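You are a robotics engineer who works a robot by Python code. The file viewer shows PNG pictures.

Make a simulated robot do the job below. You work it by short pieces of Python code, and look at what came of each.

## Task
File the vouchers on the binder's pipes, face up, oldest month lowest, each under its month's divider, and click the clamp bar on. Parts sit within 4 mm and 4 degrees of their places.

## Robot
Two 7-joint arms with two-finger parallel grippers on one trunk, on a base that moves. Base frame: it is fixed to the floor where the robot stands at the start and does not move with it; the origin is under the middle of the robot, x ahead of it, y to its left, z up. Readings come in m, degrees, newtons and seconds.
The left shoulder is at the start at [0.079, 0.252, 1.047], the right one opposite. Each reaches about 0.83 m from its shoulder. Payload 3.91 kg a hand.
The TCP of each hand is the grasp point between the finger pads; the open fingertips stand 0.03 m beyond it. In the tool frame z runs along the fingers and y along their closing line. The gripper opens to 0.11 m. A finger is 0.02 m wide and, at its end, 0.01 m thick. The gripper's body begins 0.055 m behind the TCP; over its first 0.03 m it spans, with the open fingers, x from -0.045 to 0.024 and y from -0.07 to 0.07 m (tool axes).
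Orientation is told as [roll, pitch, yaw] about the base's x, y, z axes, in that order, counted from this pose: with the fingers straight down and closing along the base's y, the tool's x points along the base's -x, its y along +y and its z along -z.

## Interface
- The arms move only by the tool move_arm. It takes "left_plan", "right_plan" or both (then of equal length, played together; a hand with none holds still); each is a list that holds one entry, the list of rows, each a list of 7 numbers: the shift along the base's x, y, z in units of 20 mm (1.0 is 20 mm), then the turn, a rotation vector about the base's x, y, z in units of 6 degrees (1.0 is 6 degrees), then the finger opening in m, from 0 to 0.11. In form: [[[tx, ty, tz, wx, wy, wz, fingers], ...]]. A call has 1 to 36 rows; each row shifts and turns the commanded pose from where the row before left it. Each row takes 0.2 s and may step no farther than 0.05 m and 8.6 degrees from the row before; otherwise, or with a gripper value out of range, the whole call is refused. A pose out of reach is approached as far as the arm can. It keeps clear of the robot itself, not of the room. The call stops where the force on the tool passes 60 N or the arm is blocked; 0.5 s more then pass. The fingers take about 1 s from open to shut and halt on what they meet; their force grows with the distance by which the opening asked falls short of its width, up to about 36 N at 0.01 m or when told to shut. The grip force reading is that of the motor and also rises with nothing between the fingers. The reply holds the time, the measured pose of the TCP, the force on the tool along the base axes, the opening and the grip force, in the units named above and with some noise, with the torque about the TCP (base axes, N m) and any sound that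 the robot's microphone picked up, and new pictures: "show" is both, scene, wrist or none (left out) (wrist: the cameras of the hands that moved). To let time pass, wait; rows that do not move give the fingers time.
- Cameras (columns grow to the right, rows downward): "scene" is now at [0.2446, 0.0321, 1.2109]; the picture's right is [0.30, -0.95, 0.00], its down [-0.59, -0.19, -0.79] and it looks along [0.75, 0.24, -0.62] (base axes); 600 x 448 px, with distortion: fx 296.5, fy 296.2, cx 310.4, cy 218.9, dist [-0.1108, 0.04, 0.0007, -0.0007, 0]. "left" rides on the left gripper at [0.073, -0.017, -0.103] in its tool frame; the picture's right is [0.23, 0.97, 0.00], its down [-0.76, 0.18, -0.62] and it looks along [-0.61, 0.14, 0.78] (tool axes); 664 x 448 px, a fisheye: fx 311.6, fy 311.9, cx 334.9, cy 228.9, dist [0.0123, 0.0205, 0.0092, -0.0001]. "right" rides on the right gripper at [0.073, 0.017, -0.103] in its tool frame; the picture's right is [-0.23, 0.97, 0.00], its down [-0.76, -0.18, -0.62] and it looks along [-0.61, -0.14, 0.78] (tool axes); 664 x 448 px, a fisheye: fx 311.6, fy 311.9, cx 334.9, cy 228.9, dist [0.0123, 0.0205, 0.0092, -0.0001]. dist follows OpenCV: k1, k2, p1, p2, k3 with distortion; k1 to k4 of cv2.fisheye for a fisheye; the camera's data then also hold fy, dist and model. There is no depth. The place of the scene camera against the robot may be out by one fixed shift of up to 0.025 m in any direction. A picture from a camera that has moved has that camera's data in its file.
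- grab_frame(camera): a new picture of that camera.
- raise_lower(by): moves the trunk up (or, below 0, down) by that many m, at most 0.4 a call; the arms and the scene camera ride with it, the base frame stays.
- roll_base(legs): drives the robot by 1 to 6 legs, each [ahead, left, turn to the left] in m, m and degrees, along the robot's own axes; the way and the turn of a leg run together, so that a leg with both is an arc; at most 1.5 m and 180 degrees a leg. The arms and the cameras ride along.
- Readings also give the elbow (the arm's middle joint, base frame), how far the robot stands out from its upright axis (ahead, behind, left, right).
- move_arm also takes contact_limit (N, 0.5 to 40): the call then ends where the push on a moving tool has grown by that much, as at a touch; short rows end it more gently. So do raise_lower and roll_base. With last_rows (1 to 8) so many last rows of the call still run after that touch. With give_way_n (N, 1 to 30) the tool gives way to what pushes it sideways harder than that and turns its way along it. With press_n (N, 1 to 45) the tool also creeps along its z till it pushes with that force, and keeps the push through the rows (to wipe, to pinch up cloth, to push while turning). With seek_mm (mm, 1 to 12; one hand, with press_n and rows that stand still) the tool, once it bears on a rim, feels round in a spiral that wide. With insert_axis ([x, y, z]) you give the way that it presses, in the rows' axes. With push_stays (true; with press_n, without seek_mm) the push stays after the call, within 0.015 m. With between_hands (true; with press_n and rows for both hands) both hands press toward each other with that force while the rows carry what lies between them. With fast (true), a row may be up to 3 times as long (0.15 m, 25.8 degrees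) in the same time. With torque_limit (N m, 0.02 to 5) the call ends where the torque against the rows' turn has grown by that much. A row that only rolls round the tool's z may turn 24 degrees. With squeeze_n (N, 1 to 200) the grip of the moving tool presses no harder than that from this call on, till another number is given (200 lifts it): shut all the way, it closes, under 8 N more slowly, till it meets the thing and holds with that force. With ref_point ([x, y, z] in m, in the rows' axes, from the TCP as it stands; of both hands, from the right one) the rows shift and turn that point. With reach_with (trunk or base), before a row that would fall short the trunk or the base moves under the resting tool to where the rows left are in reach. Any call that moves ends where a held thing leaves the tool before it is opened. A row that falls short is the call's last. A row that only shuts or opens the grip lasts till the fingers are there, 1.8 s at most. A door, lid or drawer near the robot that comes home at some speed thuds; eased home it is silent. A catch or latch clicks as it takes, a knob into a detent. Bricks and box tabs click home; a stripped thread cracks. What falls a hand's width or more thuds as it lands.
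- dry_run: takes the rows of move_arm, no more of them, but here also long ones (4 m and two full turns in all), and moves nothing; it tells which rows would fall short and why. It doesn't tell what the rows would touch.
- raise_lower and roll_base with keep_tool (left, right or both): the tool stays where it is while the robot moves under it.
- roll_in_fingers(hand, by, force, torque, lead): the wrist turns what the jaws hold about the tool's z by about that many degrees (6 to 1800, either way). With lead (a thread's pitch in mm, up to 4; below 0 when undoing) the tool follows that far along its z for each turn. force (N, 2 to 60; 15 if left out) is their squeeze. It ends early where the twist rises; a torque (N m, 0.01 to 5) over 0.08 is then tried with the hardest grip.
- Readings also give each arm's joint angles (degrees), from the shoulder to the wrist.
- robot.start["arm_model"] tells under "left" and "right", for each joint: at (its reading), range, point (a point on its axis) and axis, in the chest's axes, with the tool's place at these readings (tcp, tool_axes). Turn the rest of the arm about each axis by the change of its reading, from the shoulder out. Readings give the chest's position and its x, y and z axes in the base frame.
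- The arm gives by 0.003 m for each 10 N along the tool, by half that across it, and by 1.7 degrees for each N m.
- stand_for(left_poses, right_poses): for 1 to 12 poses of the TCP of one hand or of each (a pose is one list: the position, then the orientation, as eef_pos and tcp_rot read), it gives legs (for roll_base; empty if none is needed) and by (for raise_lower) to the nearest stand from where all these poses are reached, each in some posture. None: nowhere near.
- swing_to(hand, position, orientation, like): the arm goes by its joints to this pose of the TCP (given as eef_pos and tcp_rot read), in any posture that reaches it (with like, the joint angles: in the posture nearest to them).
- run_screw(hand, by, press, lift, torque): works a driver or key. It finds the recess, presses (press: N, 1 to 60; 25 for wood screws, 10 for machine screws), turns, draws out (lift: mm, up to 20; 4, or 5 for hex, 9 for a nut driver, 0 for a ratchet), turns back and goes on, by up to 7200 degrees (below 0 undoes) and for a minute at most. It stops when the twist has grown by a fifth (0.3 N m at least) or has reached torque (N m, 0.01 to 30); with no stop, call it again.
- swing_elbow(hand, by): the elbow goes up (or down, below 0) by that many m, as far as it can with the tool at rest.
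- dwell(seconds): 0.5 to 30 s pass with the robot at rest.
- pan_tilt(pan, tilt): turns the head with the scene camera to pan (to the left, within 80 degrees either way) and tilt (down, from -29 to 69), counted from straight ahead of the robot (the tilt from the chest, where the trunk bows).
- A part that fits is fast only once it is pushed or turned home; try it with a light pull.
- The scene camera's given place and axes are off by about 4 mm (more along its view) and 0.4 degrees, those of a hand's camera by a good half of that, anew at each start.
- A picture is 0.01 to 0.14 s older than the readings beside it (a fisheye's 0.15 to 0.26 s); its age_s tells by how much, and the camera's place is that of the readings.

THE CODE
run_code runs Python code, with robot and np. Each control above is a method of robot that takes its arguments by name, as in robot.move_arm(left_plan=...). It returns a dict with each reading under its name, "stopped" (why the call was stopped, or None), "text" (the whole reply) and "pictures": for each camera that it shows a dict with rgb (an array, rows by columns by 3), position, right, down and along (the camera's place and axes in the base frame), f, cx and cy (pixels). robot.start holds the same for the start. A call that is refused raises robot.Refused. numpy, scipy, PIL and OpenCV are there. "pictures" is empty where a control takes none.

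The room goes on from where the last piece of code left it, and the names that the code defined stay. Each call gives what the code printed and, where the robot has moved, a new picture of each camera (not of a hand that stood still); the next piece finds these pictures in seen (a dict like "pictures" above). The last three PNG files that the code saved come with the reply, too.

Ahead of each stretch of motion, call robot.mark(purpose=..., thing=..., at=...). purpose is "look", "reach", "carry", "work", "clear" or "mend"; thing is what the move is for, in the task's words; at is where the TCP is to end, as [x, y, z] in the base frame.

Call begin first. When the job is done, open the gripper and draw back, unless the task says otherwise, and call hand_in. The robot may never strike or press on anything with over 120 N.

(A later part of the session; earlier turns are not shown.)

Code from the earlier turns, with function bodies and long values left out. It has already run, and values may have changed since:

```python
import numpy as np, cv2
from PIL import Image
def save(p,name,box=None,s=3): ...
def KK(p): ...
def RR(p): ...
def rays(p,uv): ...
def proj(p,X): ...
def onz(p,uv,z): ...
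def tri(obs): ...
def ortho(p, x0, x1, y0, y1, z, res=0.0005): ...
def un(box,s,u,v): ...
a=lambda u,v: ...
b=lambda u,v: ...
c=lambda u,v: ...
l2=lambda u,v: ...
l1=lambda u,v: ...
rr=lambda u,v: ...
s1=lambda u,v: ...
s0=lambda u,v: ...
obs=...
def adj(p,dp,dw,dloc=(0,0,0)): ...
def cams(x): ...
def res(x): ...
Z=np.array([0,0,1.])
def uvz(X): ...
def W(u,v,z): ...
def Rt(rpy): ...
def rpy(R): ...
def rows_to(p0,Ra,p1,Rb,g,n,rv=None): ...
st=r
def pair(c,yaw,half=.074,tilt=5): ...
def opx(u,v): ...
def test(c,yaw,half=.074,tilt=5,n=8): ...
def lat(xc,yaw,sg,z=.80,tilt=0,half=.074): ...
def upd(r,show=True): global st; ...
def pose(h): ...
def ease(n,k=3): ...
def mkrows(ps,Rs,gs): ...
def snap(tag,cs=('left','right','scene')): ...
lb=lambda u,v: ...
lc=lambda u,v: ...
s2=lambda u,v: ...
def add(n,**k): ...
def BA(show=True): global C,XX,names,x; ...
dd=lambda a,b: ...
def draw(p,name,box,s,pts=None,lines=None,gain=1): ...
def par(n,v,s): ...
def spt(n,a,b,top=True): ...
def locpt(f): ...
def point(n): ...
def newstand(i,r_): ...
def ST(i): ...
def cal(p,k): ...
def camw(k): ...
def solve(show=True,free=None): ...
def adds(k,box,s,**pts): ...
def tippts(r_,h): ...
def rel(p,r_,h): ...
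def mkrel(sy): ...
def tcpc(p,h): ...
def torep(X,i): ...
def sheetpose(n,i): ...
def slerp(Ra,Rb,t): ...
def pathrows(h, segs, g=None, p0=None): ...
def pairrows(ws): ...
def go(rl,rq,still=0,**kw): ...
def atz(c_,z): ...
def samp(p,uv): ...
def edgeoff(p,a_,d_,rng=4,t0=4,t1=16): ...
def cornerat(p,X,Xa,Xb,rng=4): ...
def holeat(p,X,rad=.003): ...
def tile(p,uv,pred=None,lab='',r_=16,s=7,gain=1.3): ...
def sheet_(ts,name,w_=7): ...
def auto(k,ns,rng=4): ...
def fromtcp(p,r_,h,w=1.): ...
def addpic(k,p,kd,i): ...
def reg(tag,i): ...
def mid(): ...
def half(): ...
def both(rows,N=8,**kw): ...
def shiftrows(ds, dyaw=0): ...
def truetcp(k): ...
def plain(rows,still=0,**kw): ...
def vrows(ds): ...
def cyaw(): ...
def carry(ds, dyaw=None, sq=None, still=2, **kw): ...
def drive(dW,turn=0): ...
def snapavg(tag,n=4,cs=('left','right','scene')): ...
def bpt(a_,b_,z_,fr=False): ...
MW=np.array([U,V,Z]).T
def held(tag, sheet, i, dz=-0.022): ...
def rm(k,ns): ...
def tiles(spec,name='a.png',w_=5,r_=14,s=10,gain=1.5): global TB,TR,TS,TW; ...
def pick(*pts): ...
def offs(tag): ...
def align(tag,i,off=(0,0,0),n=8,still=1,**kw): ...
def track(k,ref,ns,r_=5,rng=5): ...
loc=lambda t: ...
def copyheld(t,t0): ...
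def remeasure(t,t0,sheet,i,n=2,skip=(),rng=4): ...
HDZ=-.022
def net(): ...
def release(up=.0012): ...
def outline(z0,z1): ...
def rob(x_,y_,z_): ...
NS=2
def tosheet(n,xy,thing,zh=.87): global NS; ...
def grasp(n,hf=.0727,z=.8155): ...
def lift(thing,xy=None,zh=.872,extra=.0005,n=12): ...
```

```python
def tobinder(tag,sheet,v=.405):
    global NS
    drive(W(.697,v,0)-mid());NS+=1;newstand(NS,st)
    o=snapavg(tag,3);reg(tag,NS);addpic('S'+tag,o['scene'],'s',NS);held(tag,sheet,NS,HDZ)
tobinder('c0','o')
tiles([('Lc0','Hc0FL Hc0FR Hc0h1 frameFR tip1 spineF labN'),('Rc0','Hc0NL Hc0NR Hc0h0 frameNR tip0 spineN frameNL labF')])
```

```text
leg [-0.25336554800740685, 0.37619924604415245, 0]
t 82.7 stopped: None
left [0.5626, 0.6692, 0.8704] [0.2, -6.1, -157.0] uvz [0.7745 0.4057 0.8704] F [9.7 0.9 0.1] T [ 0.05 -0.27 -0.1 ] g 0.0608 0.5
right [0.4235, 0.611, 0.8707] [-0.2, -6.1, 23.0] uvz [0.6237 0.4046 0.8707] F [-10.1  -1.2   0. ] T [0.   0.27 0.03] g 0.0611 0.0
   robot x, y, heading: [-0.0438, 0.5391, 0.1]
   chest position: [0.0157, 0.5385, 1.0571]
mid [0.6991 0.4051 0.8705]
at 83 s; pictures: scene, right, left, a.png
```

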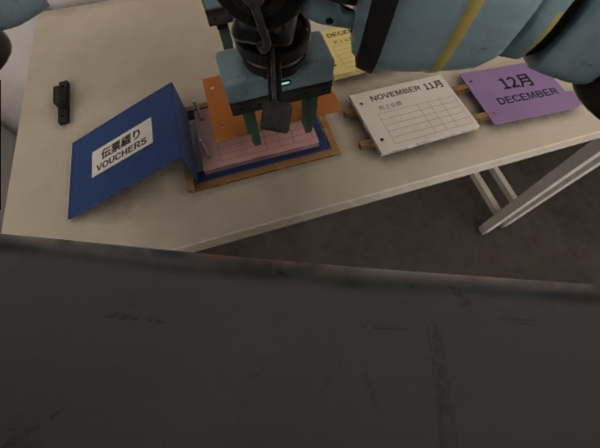

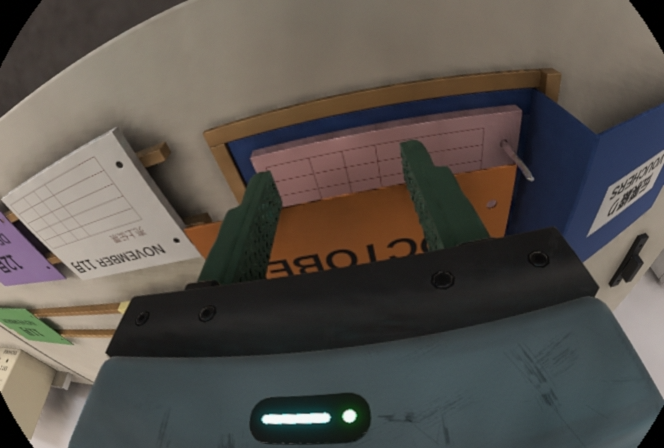

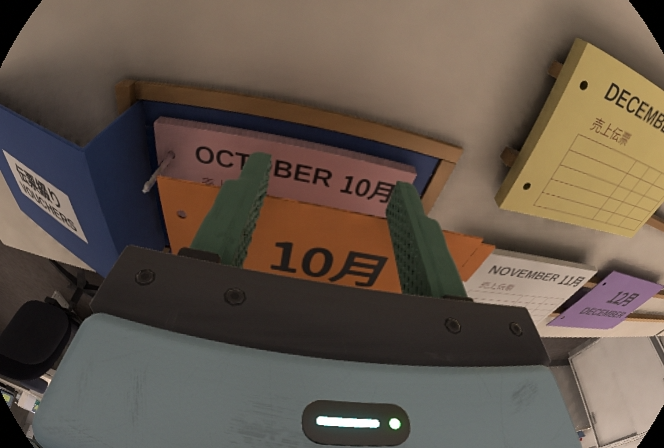

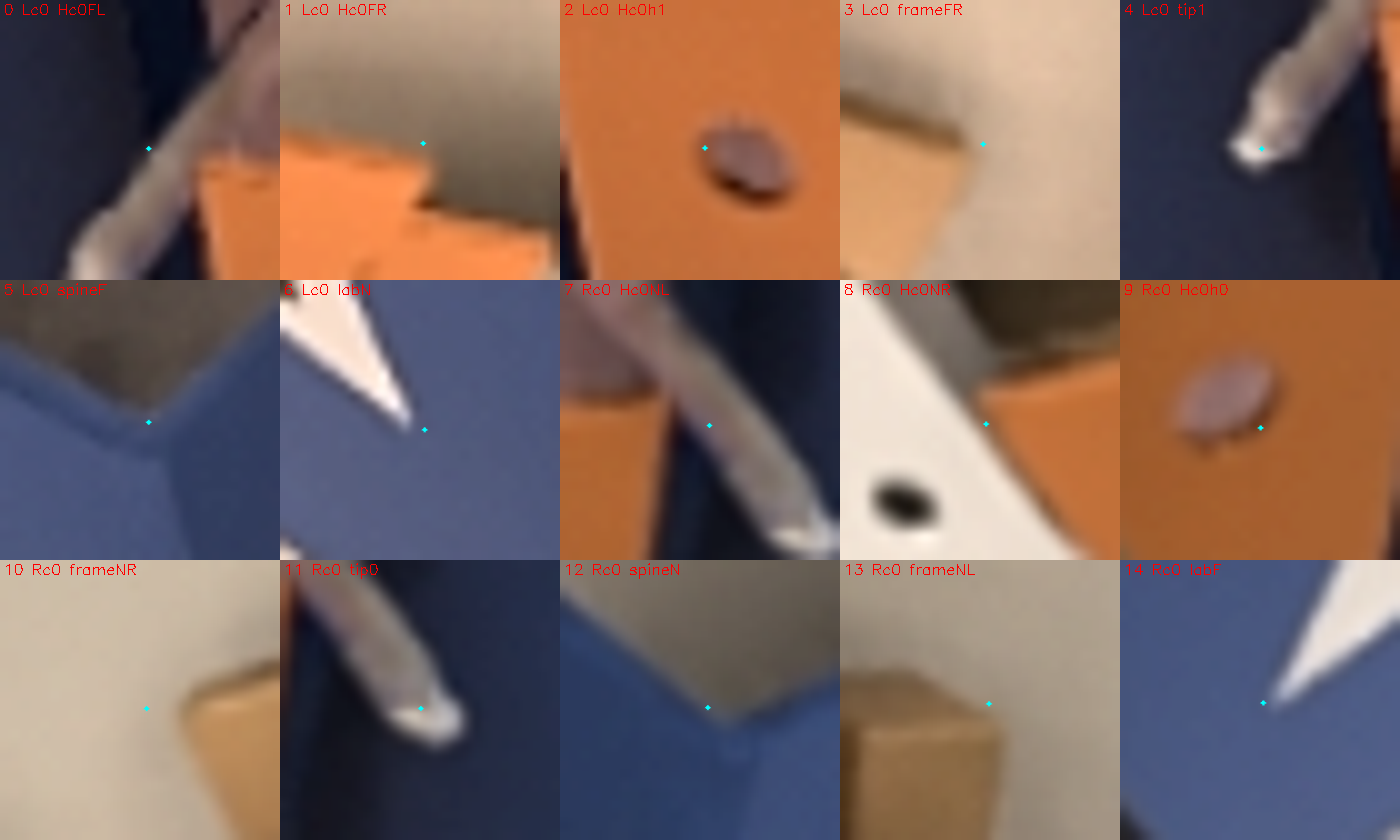

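```python
pick((195,168),(437,166),(748,163),(971,150),(1255,146),(148,423),(414,436),(671,400),(976,400),(1228,403),(179,708),(440,720),(727,728),(1005,728),(1270,712))
ts=auto('Lc0','yellowh0 yellowh1 yellowFL')+auto('Rc0','novh0 novh1')+auto('Sc0','Hc0h0 Hc0h1 novh0 novh1')+track('Sc0','Sb1','labN labF frameNR frameNL',3,3)
sheet_(ts,'a.png')
solve(show=['Hc0','st%d'%NS],free=loc('c0')+['st%d'%NS]);offs('c0')
print({n:np.round(proj(camw(k),point(n))[0]-obs[n][k],2).tolist() for k in ('Lc0','Rc0') for n in obs if k in obs[n]})
```

```text
cost 204.87265413652904 686
Hc0 [ 0.6967  0.4809  0.8471 -0.1974 -0.6219  0.7805] +- [0.0002 0.0001 0.0002 0.0879 0.1652 0.0735]
st4 [ 0.0001 -0.0028  0.0025] +- [0.0006 0.0008 0.0009]
A 0.32 {'frameNR': [-1.1, 0.8]}
R2 0.43 {'yellowFR': [-1.2, 0.2]}
Lp4 0.48 {'gNL': [0.1, -0.9]}
Lb1 0.27 {'frameFL': [0.1, 1.3]}
Sb1 0.29 {'frameNL': [-0.4, -1.0]}
Sb2 0.38 {'base0': [0.9, -0.1]}
to tips mm [ -1.5131  32.6624 -12.893 ] [ -1.5014  31.8368 -13.7556] dyaw -0.5912933840327669
{'frameFR': [0.15, -0.19], 'tip1': [-0.19, 0.27], 'spineF': [-0.66, -0.1], 'labN': [0.28, -0.78], 'yellowh0': [0.08, -0.03], 'yellowh1': [0.08, 0.01], 'yellowFL': [-0.13, 0.15], 'Hc0FL': [0.15, 0.17], 'Hc0FR': [-0.13, 0.04], 'Hc0h1': [0.2, -0.03], 'frameNR': [-0.23, 0.17], 'novh0': [-0.16, -0.23], 'novh1': [0.3, -0.09], 'labF': [0.08, -0.06], 'tip0': [0.04, 0.16], 'spineN': [-0.22, -0.03], 'frameNL': [0.25, -0.38], 'Hc0NL': [-0.11, 0.01], 'Hc0NR': [0.17, 0.09], 'Hc0h0': [-0.01, 0.16]}
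at 83 s; pictures: a.png
```

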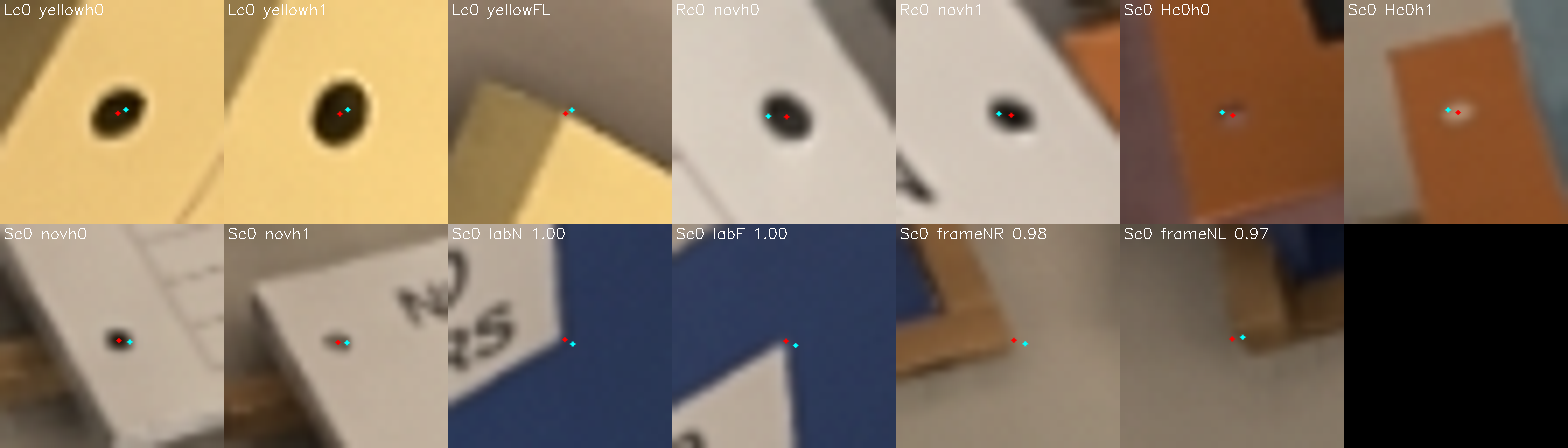

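```python
def remeasure(t,t0,sheet,ref,n=2,skip=(),rng=4):
    i=NS;o=snapavg(t,n,('left','right'));reg(t,i);held(t,sheet,i,HDZ)
    ts=[]
    for c_,hl in (('L','h1'),('R','h0')):
        p=camw(c_+t);X=onz(p,[obs['H'+t0+hl][c_+t0]],point('H'+t+hl)[2])[0]
        uv=holeat(p,X);add('H'+t+hl,**{c_+t:tuple(uv)});ts.append(tile(p,uv,proj(p,X)[0],c_+' hole'))
    copyheld(t,t0)
    for c_ in 'LR':
        ns=[n for n in obs if c_+ref in obs[n] and not n.startswith(('H','base','plate','tip')+tuple(skip))]
        if ns: ts+=track(c_+t,c_+ref,' '.join(ns),6,rng)
    solve(show=['H'+t],free=loc(t));sheet_(ts,'a.png');return offs(t)
align('c0',NS,(0,0,.004),n=8,still=2)
remeasure('c1','c0','o','b3')
```

```text
to tips mm [ -1.5131  32.6624 -12.893 ] [ -1.5014  31.8368 -13.7556] dyaw -0.5912933840327669
t 84.9 stopped: None
left [0.5497, 0.6978, 0.8623] [-0.1, -5.9, -157.6] uvz [0.7734 0.437  0.8623] F [11.1  1.1 -0.3] T [-0.07 -0.3  -0.04] g 0.0608 0.8
right [0.4091, 0.6402, 0.8609] [0.1, -6.2, 22.3] uvz [0.6214 0.4371 0.8609] F [-11.9  -0.8   0. ] T [ 0.05  0.31 -0.03] g 0.0611 0.1
   left_mean force: [11.17, 5.04, -0.15]
   right_mean force: [-10.52, -5.24, 0.28]
   left joints allow a turn about the tool's z of: [240.0, -100.0]
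   right joints allow a turn about the tool's z of: [290.0, -60.0]
   robot x, y, heading: [-0.0436, 0.5388, 0.1]
   chest position: [0.0157, 0.5366, 1.0583]
mid [0.6974 0.4371 0.8616] half 0.07597381127730789
hole shift px [-0.1589 -0.3393]
hole shift px [-0.005   0.0383]
cost 211.23704945005343 722
Hc1 [ 0.6954  0.5122  0.8382  0.0275 -0.8527  0.1795] +- [0.0002 0.0002 0.0002 0.0911 0.1758 0.0748]
A 0.32 {'frameNR': [-1.1, 0.8]}
R2 0.43 {'yellowFR': [-1.2, 0.2]}
Lp4 0.48 {'gNL': [0.1, -0.9]}
Lb1 0.27 {'frameFL': [0.1, 1.3]}
Sb1 0.29 {'frameNL': [-0.4, -1.0]}
Sb2 0.38 {'base0': [0.9, -0.1]}
to tips mm [-0.1856  0.8861 -3.9124] [-0.1768  0.8977 -5.0977] dyaw 0.008296758188844636
at 85 s; pictures: scene, right, left, a.png
```

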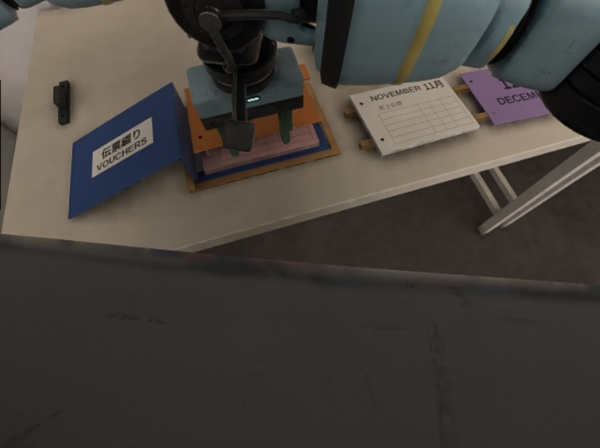

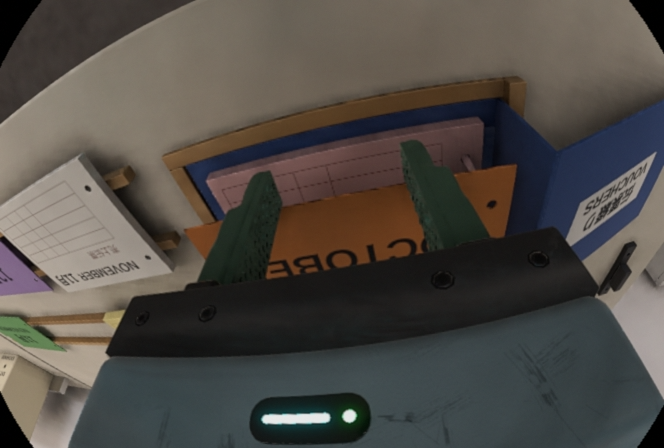

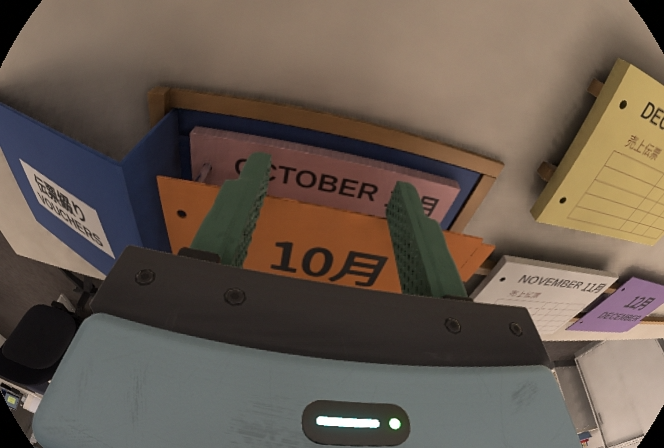

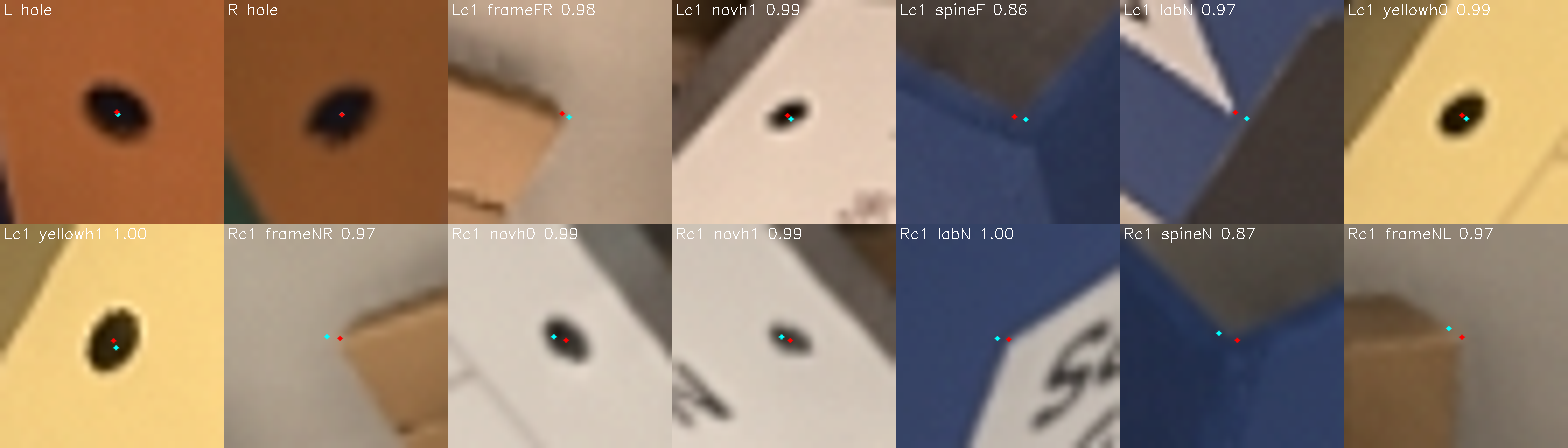

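```python
def thread(tag,depth,lim=2.5):
    e_,dy=offs(tag);d_=e_+[.0786*np.radians(dy),0,0];h=-d_[2]-.002;d_[2]=-h
    ds=[MW@d_*.6,MW@d_*.4];left=depth+.002;k=0
    while left>1e-6:
        s_=min(left,(.001,.001,.001,.0015,.002,.0025,.003)[min(k,6)]);ds.append(W(0,0,-s_));left-=s_;k+=1
    carry(ds,np.r_[dy*.6,dy*.4,np.zeros(len(ds)-2)],contact_limit=lim,still=2);net()
def holeview(tag,name='a.png'):
    o=snap(tag,('left','right'))
    Image.fromarray(np.hstack([draw(o['left'],None,(140,165,225,255),8,gain=1.5),draw(o['right'],None,(450,155,535,245),8,gain=1.5)])).save(name)
thread('c1',.0025);holeview('c2')
```

```text
to tips mm [-0.1856  0.8861 -3.9124] [-0.1768  0.8977 -5.0977] dyaw 0.008296758188844636
t 86.7 stopped: None
left [0.5485, 0.6977, 0.8549] [-0.1, -6.0, -157.6] uvz [0.7722 0.4374 0.8549] F [11.6 -0.3  0.1] T [-0.09 -0.28 -0.07] g 0.0608 0.1
right [0.4084, 0.6394, 0.8553] [0.0, -6.2, 22.4] uvz [0.6205 0.4366 0.8553] F [-11.6   0.2   0.1] T [0.11 0.29 0.02] g 0.0611 0.1
   left_mean force: [10.12, 4.91, 0.32]
   right_mean force: [-10.46, -4.35, -0.39]
   left joints allow a turn about the tool's z of: [240.0, -100.0]
   right joints allow a turn about the tool's z of: [290.0, -60.0]
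   robot x, y, heading: [-0.0436, 0.5388, 0.1]
   chest position: [0.0157, 0.5367, 1.0583]
mid [0.6964 0.437  0.8551] half 0.07587334841695073
net force [-0.1   0.65 -0.07]
at 87 s; pictures: scene, right, left, a.png
```

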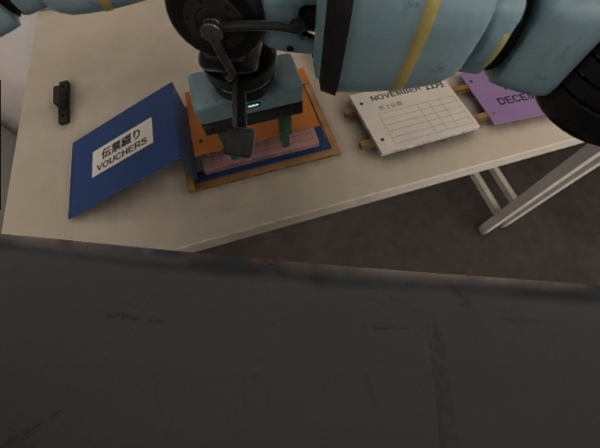

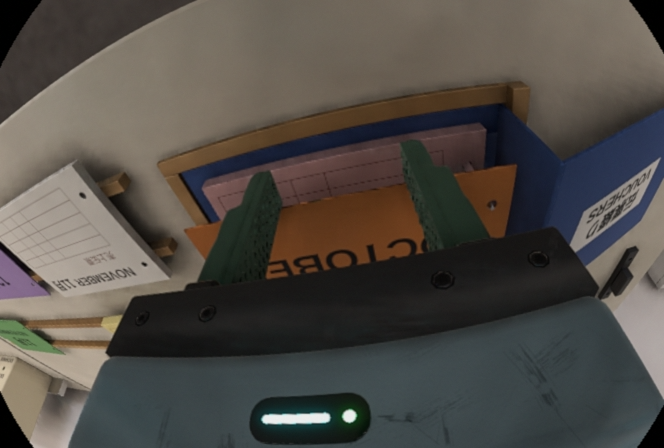

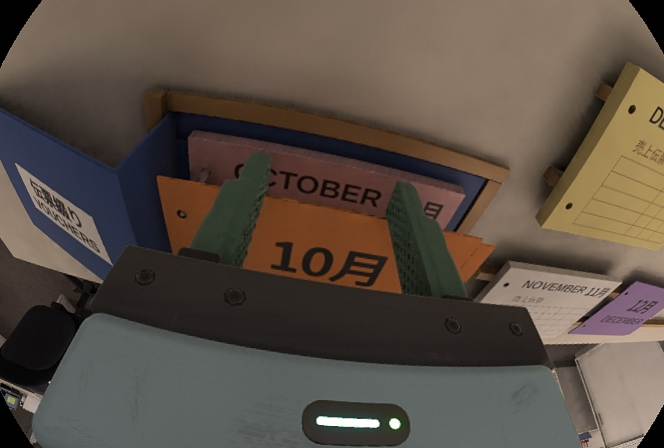

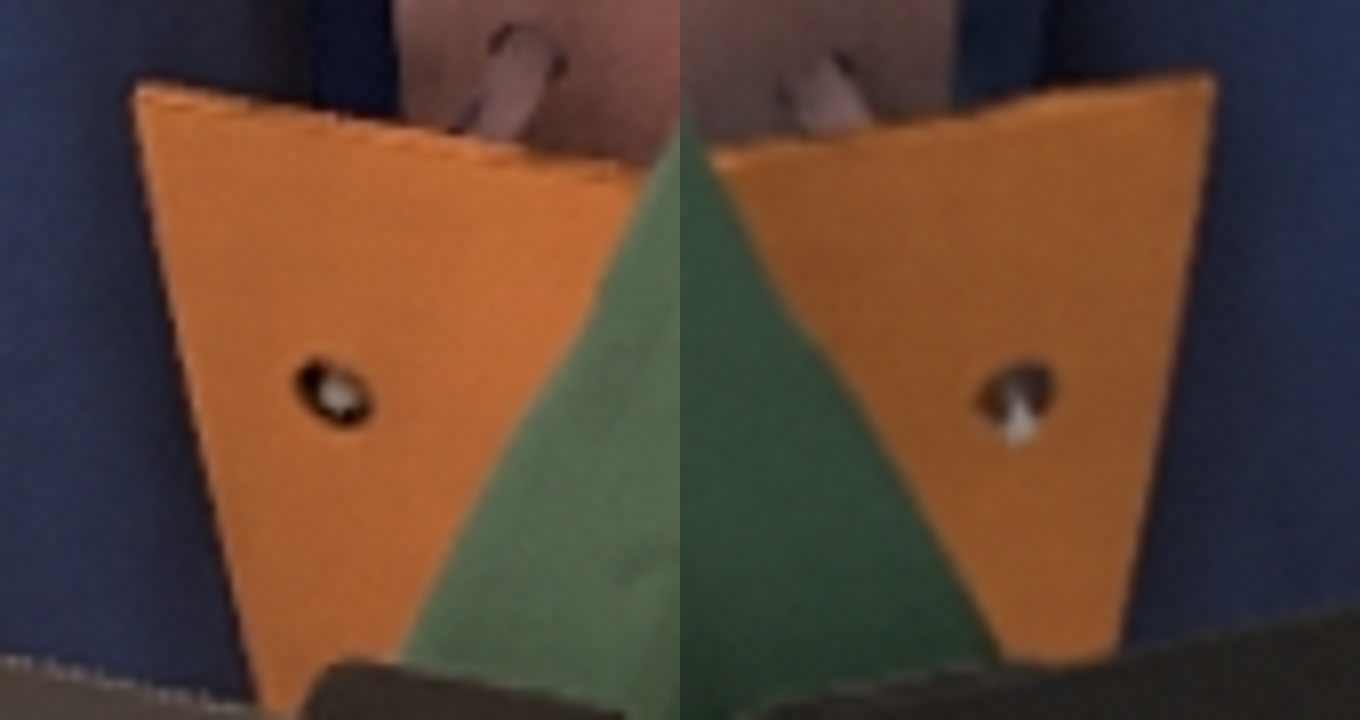

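```python
def lower(ztop,thing):
    dz=ztop+.0298-mid()[2];n=max(4,int(abs(dz)/.004)+2)
    r=carry(np.diff(ease(n,3))[:,None]*Z*dz,contact_limit=4,still=2);f=net()
    if r['stopped'] is None and np.abs(f).max()<3.5:
        robot.mark(purpose="clear",thing=thing,at=list(W(.697-.085,.437,.87)));release(0)
def stackview(tag,z0,z1,skip=()):
    snap(tag,('left','right'));reg(tag,NS)
    for c_,ns in (('L','frameFR spineF yellowh0'),('R','frameNR spineN frameNL novh0')): track(c_+tag,c_+'b3',' '.join(n for n in ns.split() if not n.startswith(tuple(skip))))
    solve(show=[],free=loc(tag));pts=outline(z0,z1)
    Image.fromarray(np.vstack([draw(camw('L'+tag),None,(100,110,550,280),3,pts,gain=1.3),draw(camw('R'+tag),None,(130,100,580,270),3,pts,gain=1.3)])).save('a.png')
lower(.7928,"October divider");stackview('c3',.7928,.7936)
```

```text
t 89.3 stopped: None
left [0.5482, 0.6984, 0.823] [-0.1, -6.1, -157.6] uvz [0.7722 0.4381 0.823 ] F [ 8.8  0.7 -0.3] T [-0.08 -0.22 -0.02] g 0.0608 0.3
right [0.408, 0.6414, 0.8219] [0.0, -6.3, 22.4] uvz [0.6209 0.4386 0.8219] F [-8.9  0.2 -0.1] T [0.03 0.24 0.  ] g 0.0611 0.1
   left_mean force: [8.19, 3.96, -0.26]
   right_mean force: [-7.75, -3.78, -0.28]
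   left joints allow a turn about the tool's z of: [240.0, -100.0]
   right joints allow a turn about the tool's z of: [290.0, -60.0]
   robot x, y, heading: [-0.0436, 0.5388, 0.1]
   chest position: [0.0157, 0.5367, 1.0583]
mid [0.6965 0.4384 0.8224] half 0.0756740543383266
net force [ 0.48 -0.   -0.54]
t 91.2 stopped: None
left [0.5549, 0.6991, 0.8219] [-0.3, -6.8, -157.7] uvz [0.7787 0.4363 0.8219] F [-0.  -0.1  0.1] T [-0.01  0.    0.06] g 0.0608 0.0
right [0.4027, 0.6364, 0.8233] [-0.1, -6.9, 22.3] uvz [0.6141 0.436  0.8233] F [-0.1 -1.   0.2] T [ 0.03  0.04 -0.01] g 0.0611 0.1
   left joints allow a turn about the tool's z of: [240.0, -100.0]
   right joints allow a turn about the tool's z of: [290.0, -60.0]
   robot x, y, heading: [-0.0436, 0.5388, 0.1]
   chest position: [0.0157, 0.5366, 1.0583]
mid [0.6964 0.4361 0.8226] half 0.08230748750873154
cost 212.44102783867913 732
A 0.32 {'frameNR': [-1.1, 0.8]}
R2 0.43 {'yellowFR': [-1.2, 0.2]}
Lp4 0.48 {'gNL': [0.1, -0.9]}
Lb1 0.27 {'frameFL': [0.1, 1.3]}
Sb1 0.29 {'frameNL': [-0.4, -1.0]}
Sb2 0.38 {'base0': [0.9, -0.1]}
at 91 s; pictures: scene, right, left, a.png
```

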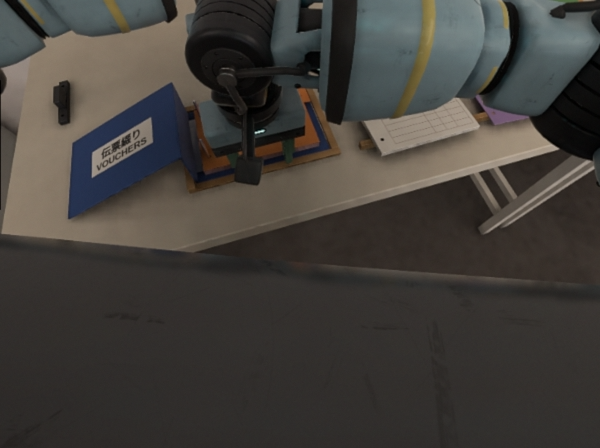

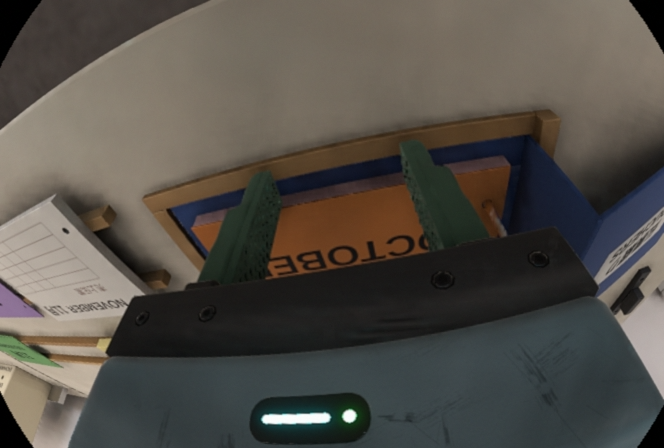

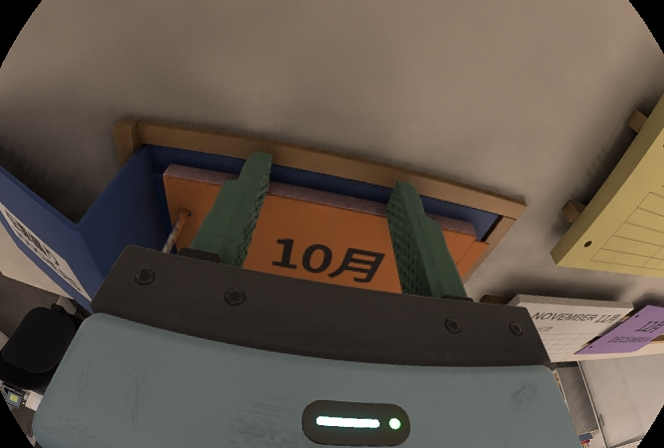

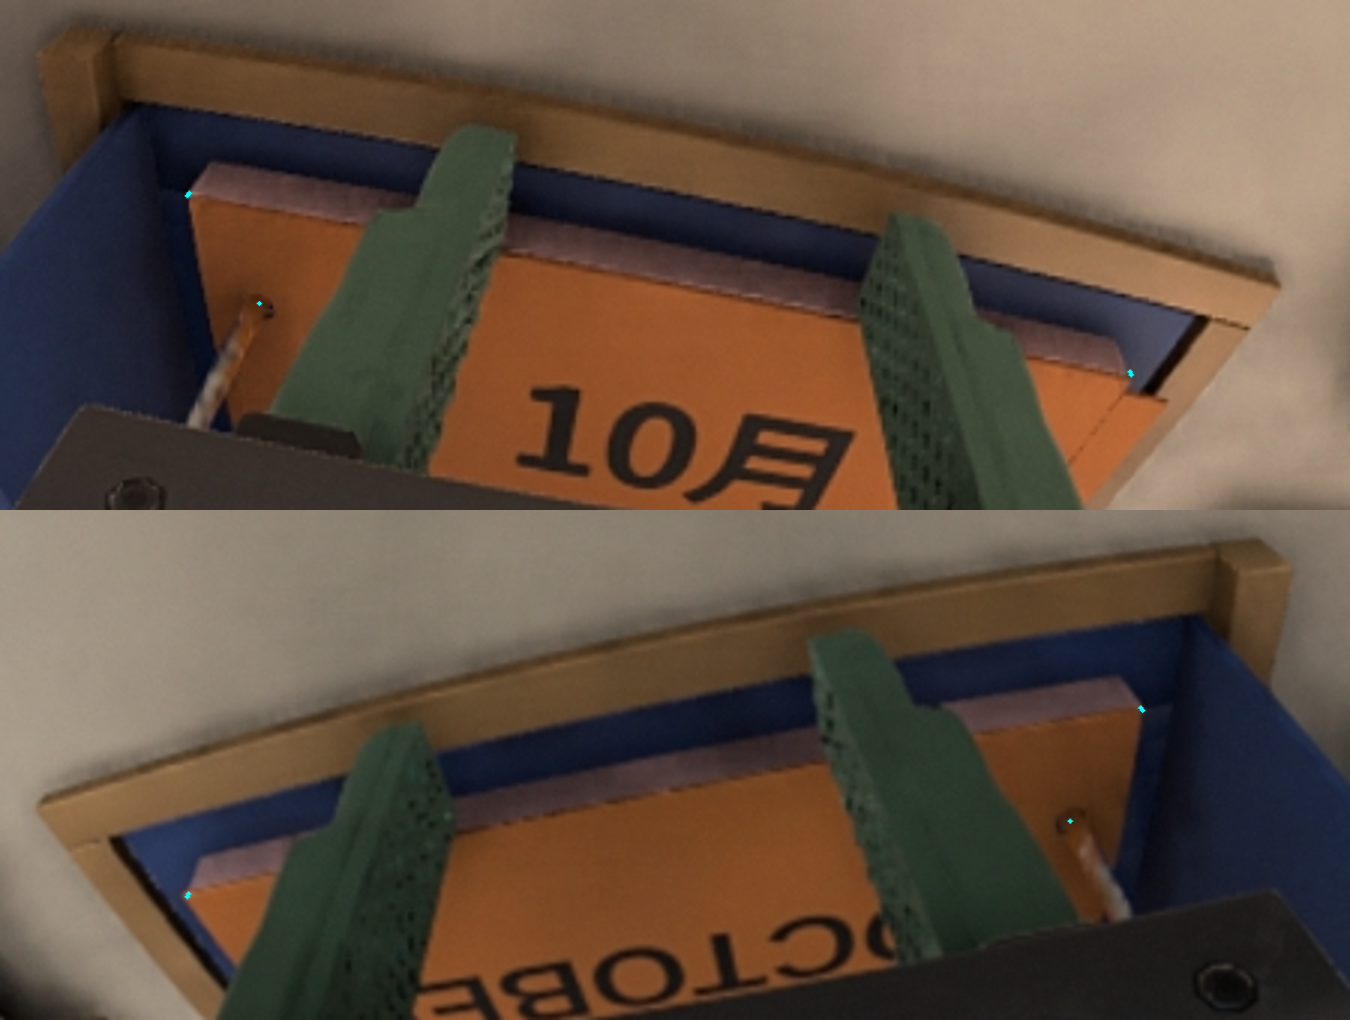

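```python
tosheet('nov',(.52,.11),"November vouchers")
o=snapavg('n0',2);reg('n0',NS)
tiles([('Ln0','novFL novFR novh1 yellowNL yellowNR'),('Rn0','novNL novNR novh0 frameNR pNL')],r_=20,s=7,gain=1.1)
```

```text
t 93.3 stopped: None
left [0.5568, 0.6862, 0.8701] [0.1, -7.0, -155.6] uvz [0.7755 0.4236 0.8701] F [-0.3 -0.6 -0.3] T [-0.04 -0.01  0.01] g 0.0608 0.1
right [0.3962, 0.6136, 0.8693] [0.1, -7.2, 23.9] uvz [0.5994 0.4174 0.8693] F [-0.2  0.7  0.2] T [ 0.02 -0.02  0.01] g 0.0611 0.1
   left joints allow a turn about the tool's z of: [240.0, -100.0]
   right joints allow a turn about the tool's z of: [290.0, -60.0]
   robot x, y, heading: [-0.0436, 0.5388, 0.1]
   chest position: [0.0156, 0.5368, 1.0583]
leg [0.05419011299931957, -0.24212343973267744, 0]
t 96.3 stopped: None
left [0.6106, 0.4458, 0.8684] [0.2, -7.2, -156.0] uvz [0.7341 0.1808 0.8684] F [-0.9  0.1 -0.2] T [-0.   -0.01  0.01] g 0.0608 0.2
right [0.4498, 0.3729, 0.8698] [0.2, -7.2, 23.7] uvz [0.5577 0.1743 0.8698] F [-0.1 -0.3 -0.5] T [ 0.03 -0.01 -0.03] g 0.0611 0.0
   robot x, y, heading: [0.0069, 0.2945, -0.2]
   chest position: [0.0707, 0.2975, 1.0572]
mid [0.6459 0.1775 0.8691]
at 96 s; pictures: scene, right, left, a.png
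```

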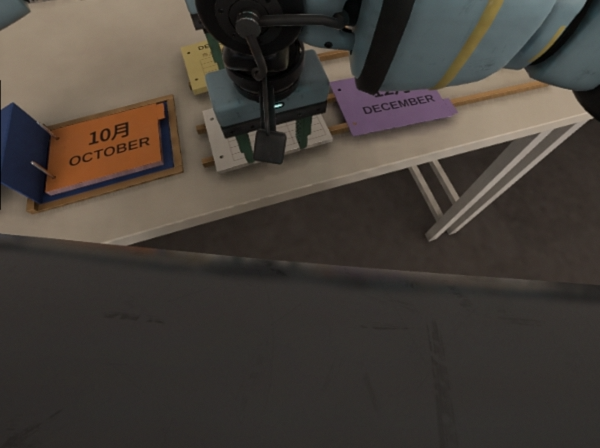

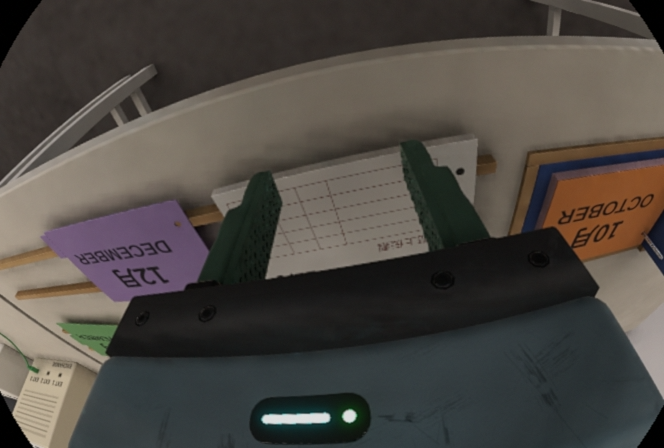

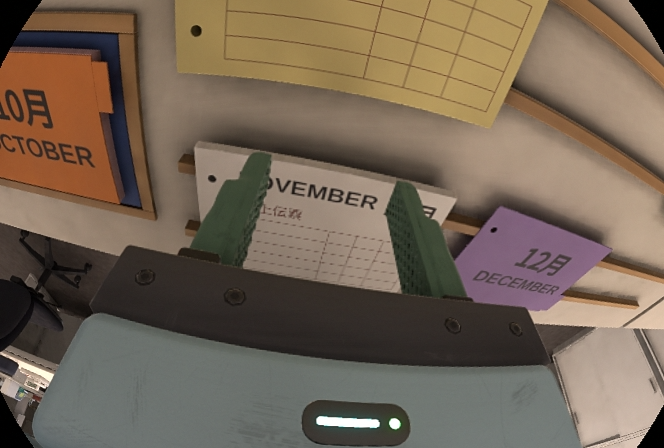

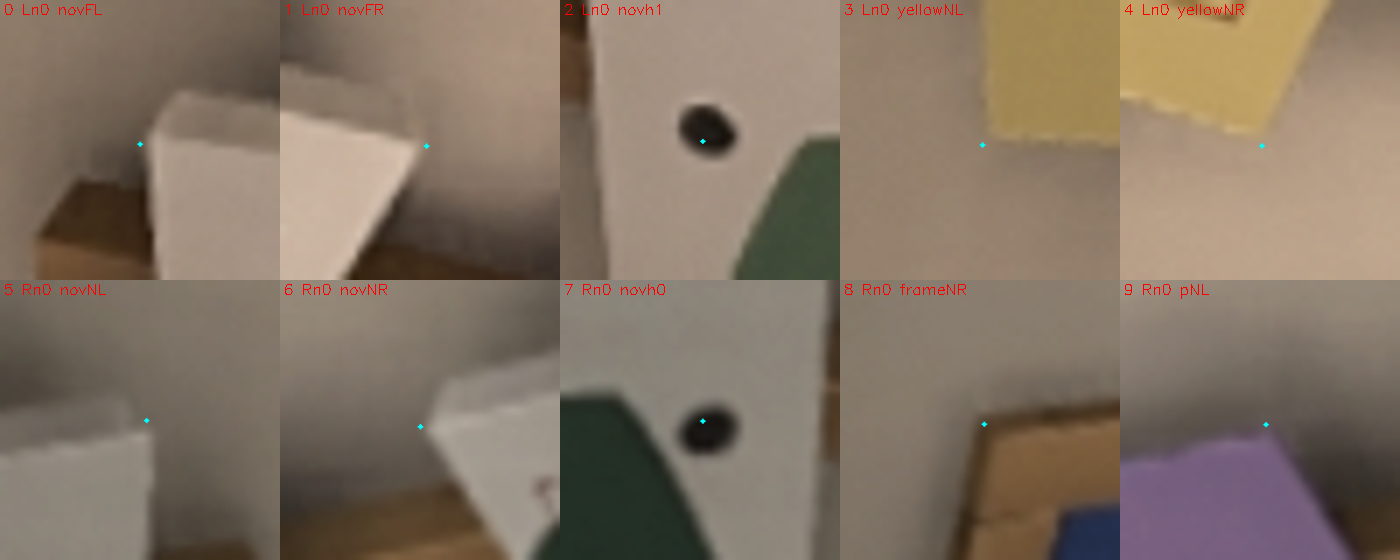

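```python
pick((146,135),(423,143),(708,131),(989,136),(1260,136),(155,427),(425,431),(709,430),(1268,432))
_solve=solve
import io,contextlib
def solve(show=(),free=None,only=''):
    b_=io.StringIO()
    with contextlib.redirect_stdout(b_): _solve(show=list(show),free=free)
    old=('A ','R2 ','Lp4 ','Lb1 ','Sb1 ','Sb2 ','S1 ')
    print('\n'.join(l for l in b_.getvalue().splitlines() if not l.startswith(old)))
solve(show=['nov','st%d'%NS,'yellow'])
def squeeze(): return np.linalg.norm((np.array(st['left_mean force'])-st['right_mean force'])[:2])/2
grasp('nov',.0725,.816)
if 7<squeeze()<18: lift("November vouchers",None,extra=float(np.clip((14-squeeze())/4500,0,.0012)))
```

```text
cost 245.45142522914676 750
nov [0.6461 0.1744 2.1574 0.0076] +- [0.0008 0.0007 0.118  0.0002]
yellow [0.8268 0.1904 4.1721 0.0114] +- [0.0011 0.0009 0.1227 0.0003]
st5 [-0.0002 -0.0004  0.0005] +- [0.0011 0.0016 0.0018]
t 99.1 stopped: None
left [0.6027, 0.4391, 0.8169] [0.2, -6.1, -155.5] uvz [0.7242 0.1776 0.8169] F [11.   0.1  0.2] T [-0.09 -0.25  0.04] g 0.0608 0.1
right [0.4618, 0.3764, 0.8139] [0.2, -6.3, 24.7] uvz [0.5701 0.173  0.8139] F [-10.3  -0.2  -0.2] T [ 0.03  0.29 -0.04] g 0.0611 0.8
   left_mean force: [9.87, 4.09, -0.94]
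   right_mean force: [-9.33, -3.69, -0.16]
   left joints allow a turn about the tool's z of: [240.0, -90.0]
   right joints allow a turn about the tool's z of: [300.0, -60.0]
   robot x, y, heading: [0.0069, 0.2944, -0.2]
   chest position: [0.0707, 0.2975, 1.0572]
[0.6472 0.1753 0.8154] 0.07712506077793392
net force [ 0.65  0.17 -1.1 ]
t 102.0 stopped: None
left [0.6041, 0.4353, 0.8743] [0.2, -5.6, -157.4] uvz [0.7241 0.1735 0.8743] F [14.5 -0.7  0.3] T [-0.14 -0.33  0.13] g 0.0609 0.3
right [0.4614, 0.3785, 0.8704] [0.0, -6.0, 22.8] uvz [0.5705 0.1751 0.8704] F [-15.    1.2  -0.5] T [0.1  0.33 0.04] g 0.0611 1.0
   left_mean force: [13.47, 3.65, -0.27]
   right_mean force: [-13.78, -4.68, -0.5]
   left joints allow a turn about the tool's z of: [240.0, -100.0]
   right joints allow a turn about the tool's z of: [290.0, -60.0]
   robot x, y, heading: [0.0069, 0.2944, -0.2]
   chest position: [0.0707, 0.2975, 1.0572]
mid [0.6473 0.1743 0.8723] half 0.07681917078438169
net force [-0.68 -0.84 -0.77]
at 102 s; pictures: scene, right, left
```

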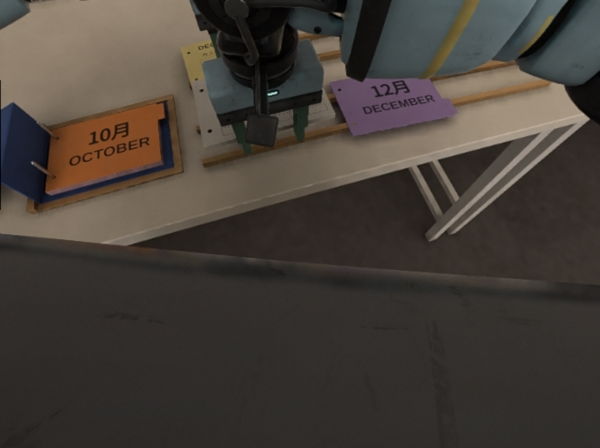

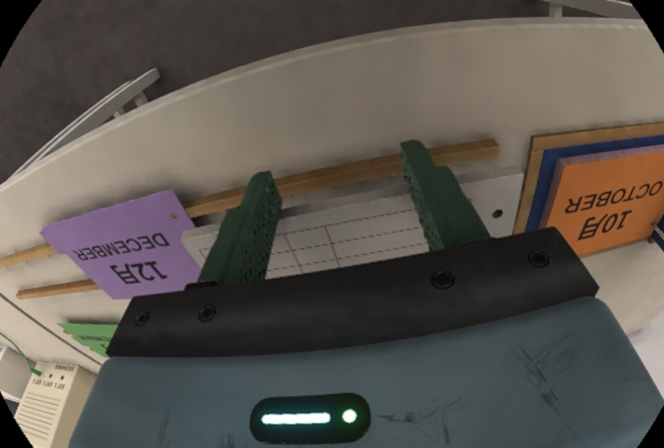

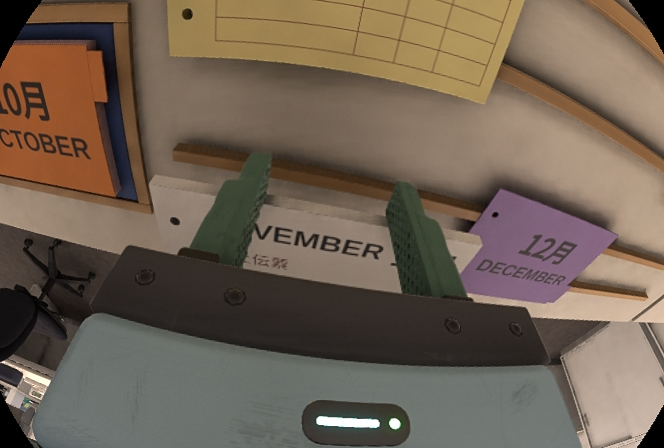

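```python
tobinder('d0','nov')
def btiles(t,th=True):
    tiles([('L'+t,('H{0}FL H{0}FR '+('H{0}FLb ' if th else '')+'frameFR tip1 spineF labN').format(t)),('R'+t,('H{0}NL H{0}NR '+('H{0}NLb ' if th else '')+'frameNR tip0 spineN frameNL labF').format(t))],gain=1.3)
btiles('d0')
```

```text
leg [-0.04236916419132773, 0.23214439745812337, 0]
t 110.5 stopped: None
left [0.5593, 0.6708, 0.8747] [0.2, -5.7, -157.3] uvz [0.772  0.4084 0.8747] F [14.  -0.1 -0.8] T [-0.09 -0.34  0.1 ] g 0.0609 0.6
right [0.4185, 0.6125, 0.8713] [-0.1, -6.0, 22.7] uvz [0.6196 0.4079 0.8713] F [-14.2   1.6  -0.5] T [0.08 0.29 0.06] g 0.0611 0.3
   robot x, y, heading: [-0.0344, 0.5323, 0.0]
   chest position: [0.0285, 0.5326, 1.0593]
mid [0.6958 0.4081 0.873 ]
at 111 s; pictures: scene, right, left, a.png
```

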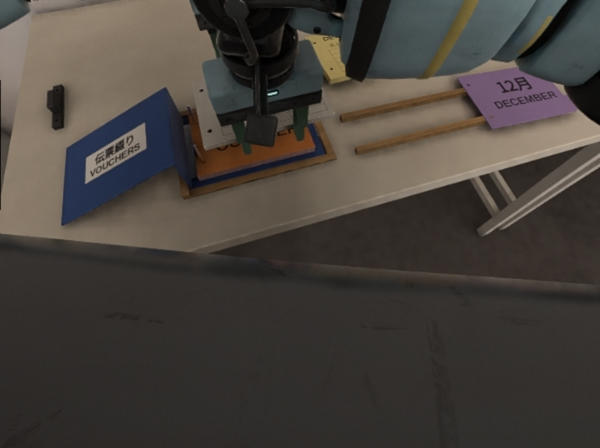

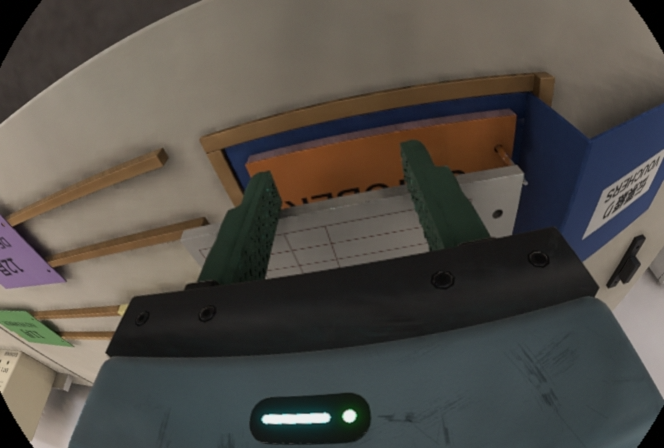

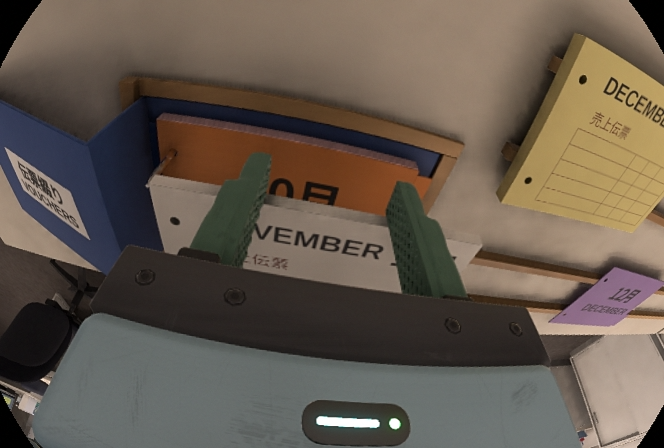

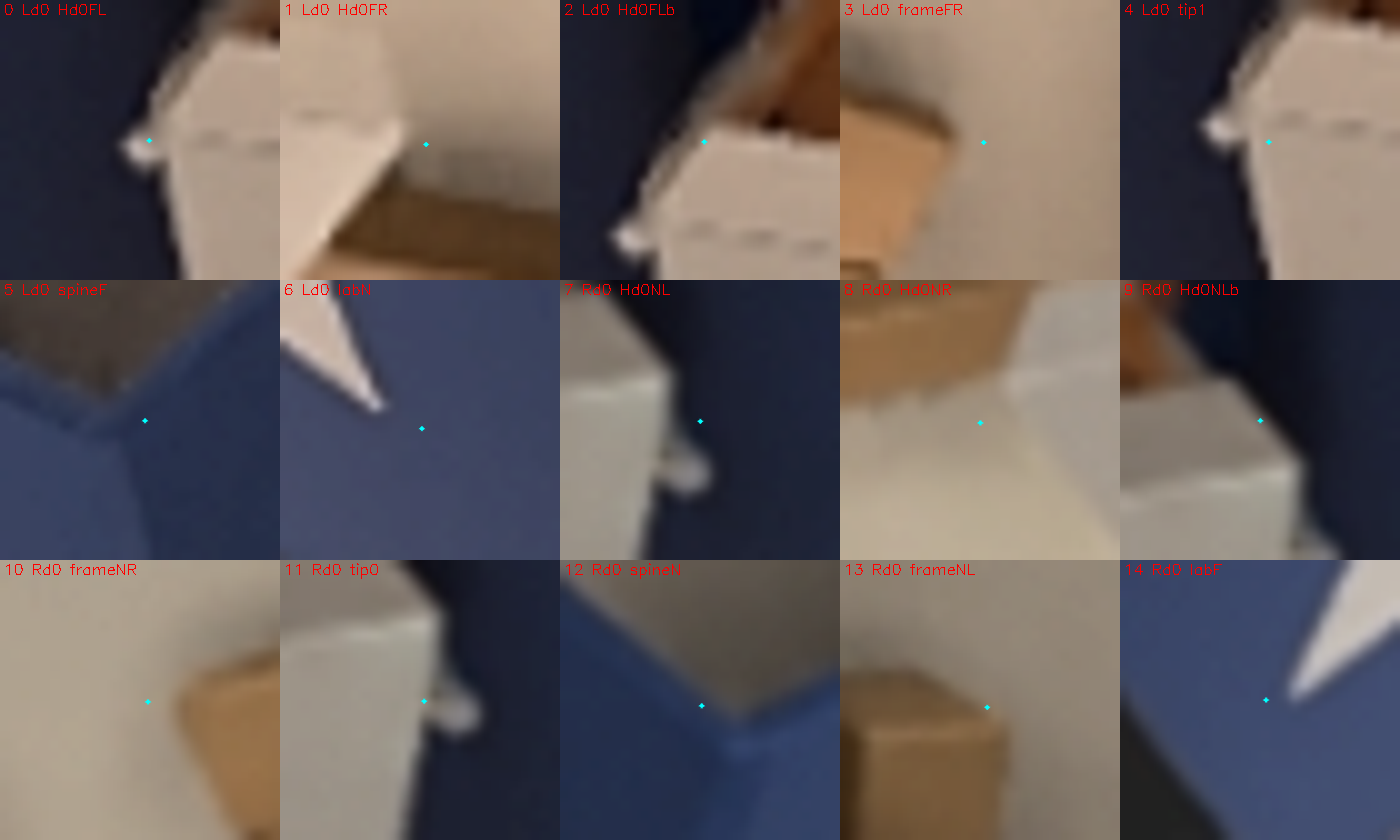

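```python
pick((158,130),(408,126),(713,124),(956,137),(1228,126),(105,404),(388,415),(673,371),(1001,390),(1232,376),(172,699),(457,713),(738,720),(1011,726),(1283,708))
ts=auto('Ld0','Hd0h1 yellowh0 yellowh1 yellowFL',5)+auto('Rd0','Hd0h0')+auto('Sd0','Hd0h0 Hd0h1')+track('Sd0','Sc0','labN labF frameNR frameNL',3,4)
sheet_(ts,'a.png')
solve(show=['Hd0','st%d'%NS],free=loc('d0')+['st%d'%NS]);offs('d0')
def resid(t): print({n:np.round(proj(camw(k),point(n))[0]-obs[n][k],1).tolist() for k in ('L'+t,'R'+t) for n in obs if k in obs[n]})
resid('d0')
```

```text
cost 224.69857011218213 802
Hd0 [ 0.694   0.4848  0.8481 -0.2052 -0.7158  0.6977] +- [0.0002 0.0001 0.0002 0.084  0.1671 0.0728]
st6 [ 0.0005 -0.0035  0.0021] +- [0.0006 0.0008 0.0009]
to tips mm [  1.4384  28.7982 -14.1088] [  1.4503  27.9718 -15.1016] dyaw -0.5918436662494919
{'frameFR': [0.2, -0.7], 'tip1': [0.3, 0.2], 'spineF': [0.1, 0.0], 'labN': [0.3, 0.1], 'yellowh0': [0.1, 0.2], 'yellowh1': [0.2, 0.1], 'yellowFL': [-0.1, 0.1], 'Hd0FL': [-0.3, -0.5], 'Hd0FR': [-0.1, 0.0], 'Hd0FLb': [-0.4, 0.3], 'Hd0h1': [0.0, -0.1], 'frameNR': [0.6, 0.2], 'labF': [0.1, -0.1], 'tip0': [-0.0, -0.1], 'spineN': [-0.4, 0.2], 'frameNL': [0.6, -0.3], 'Hd0NL': [-0.1, 0.2], 'Hd0NR': [-0.4, -0.1], 'Hd0NLb': [0.0, 0.1], 'Hd0h0': [-0.0, -0.3]}
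at 111 s; pictures: a.png
```

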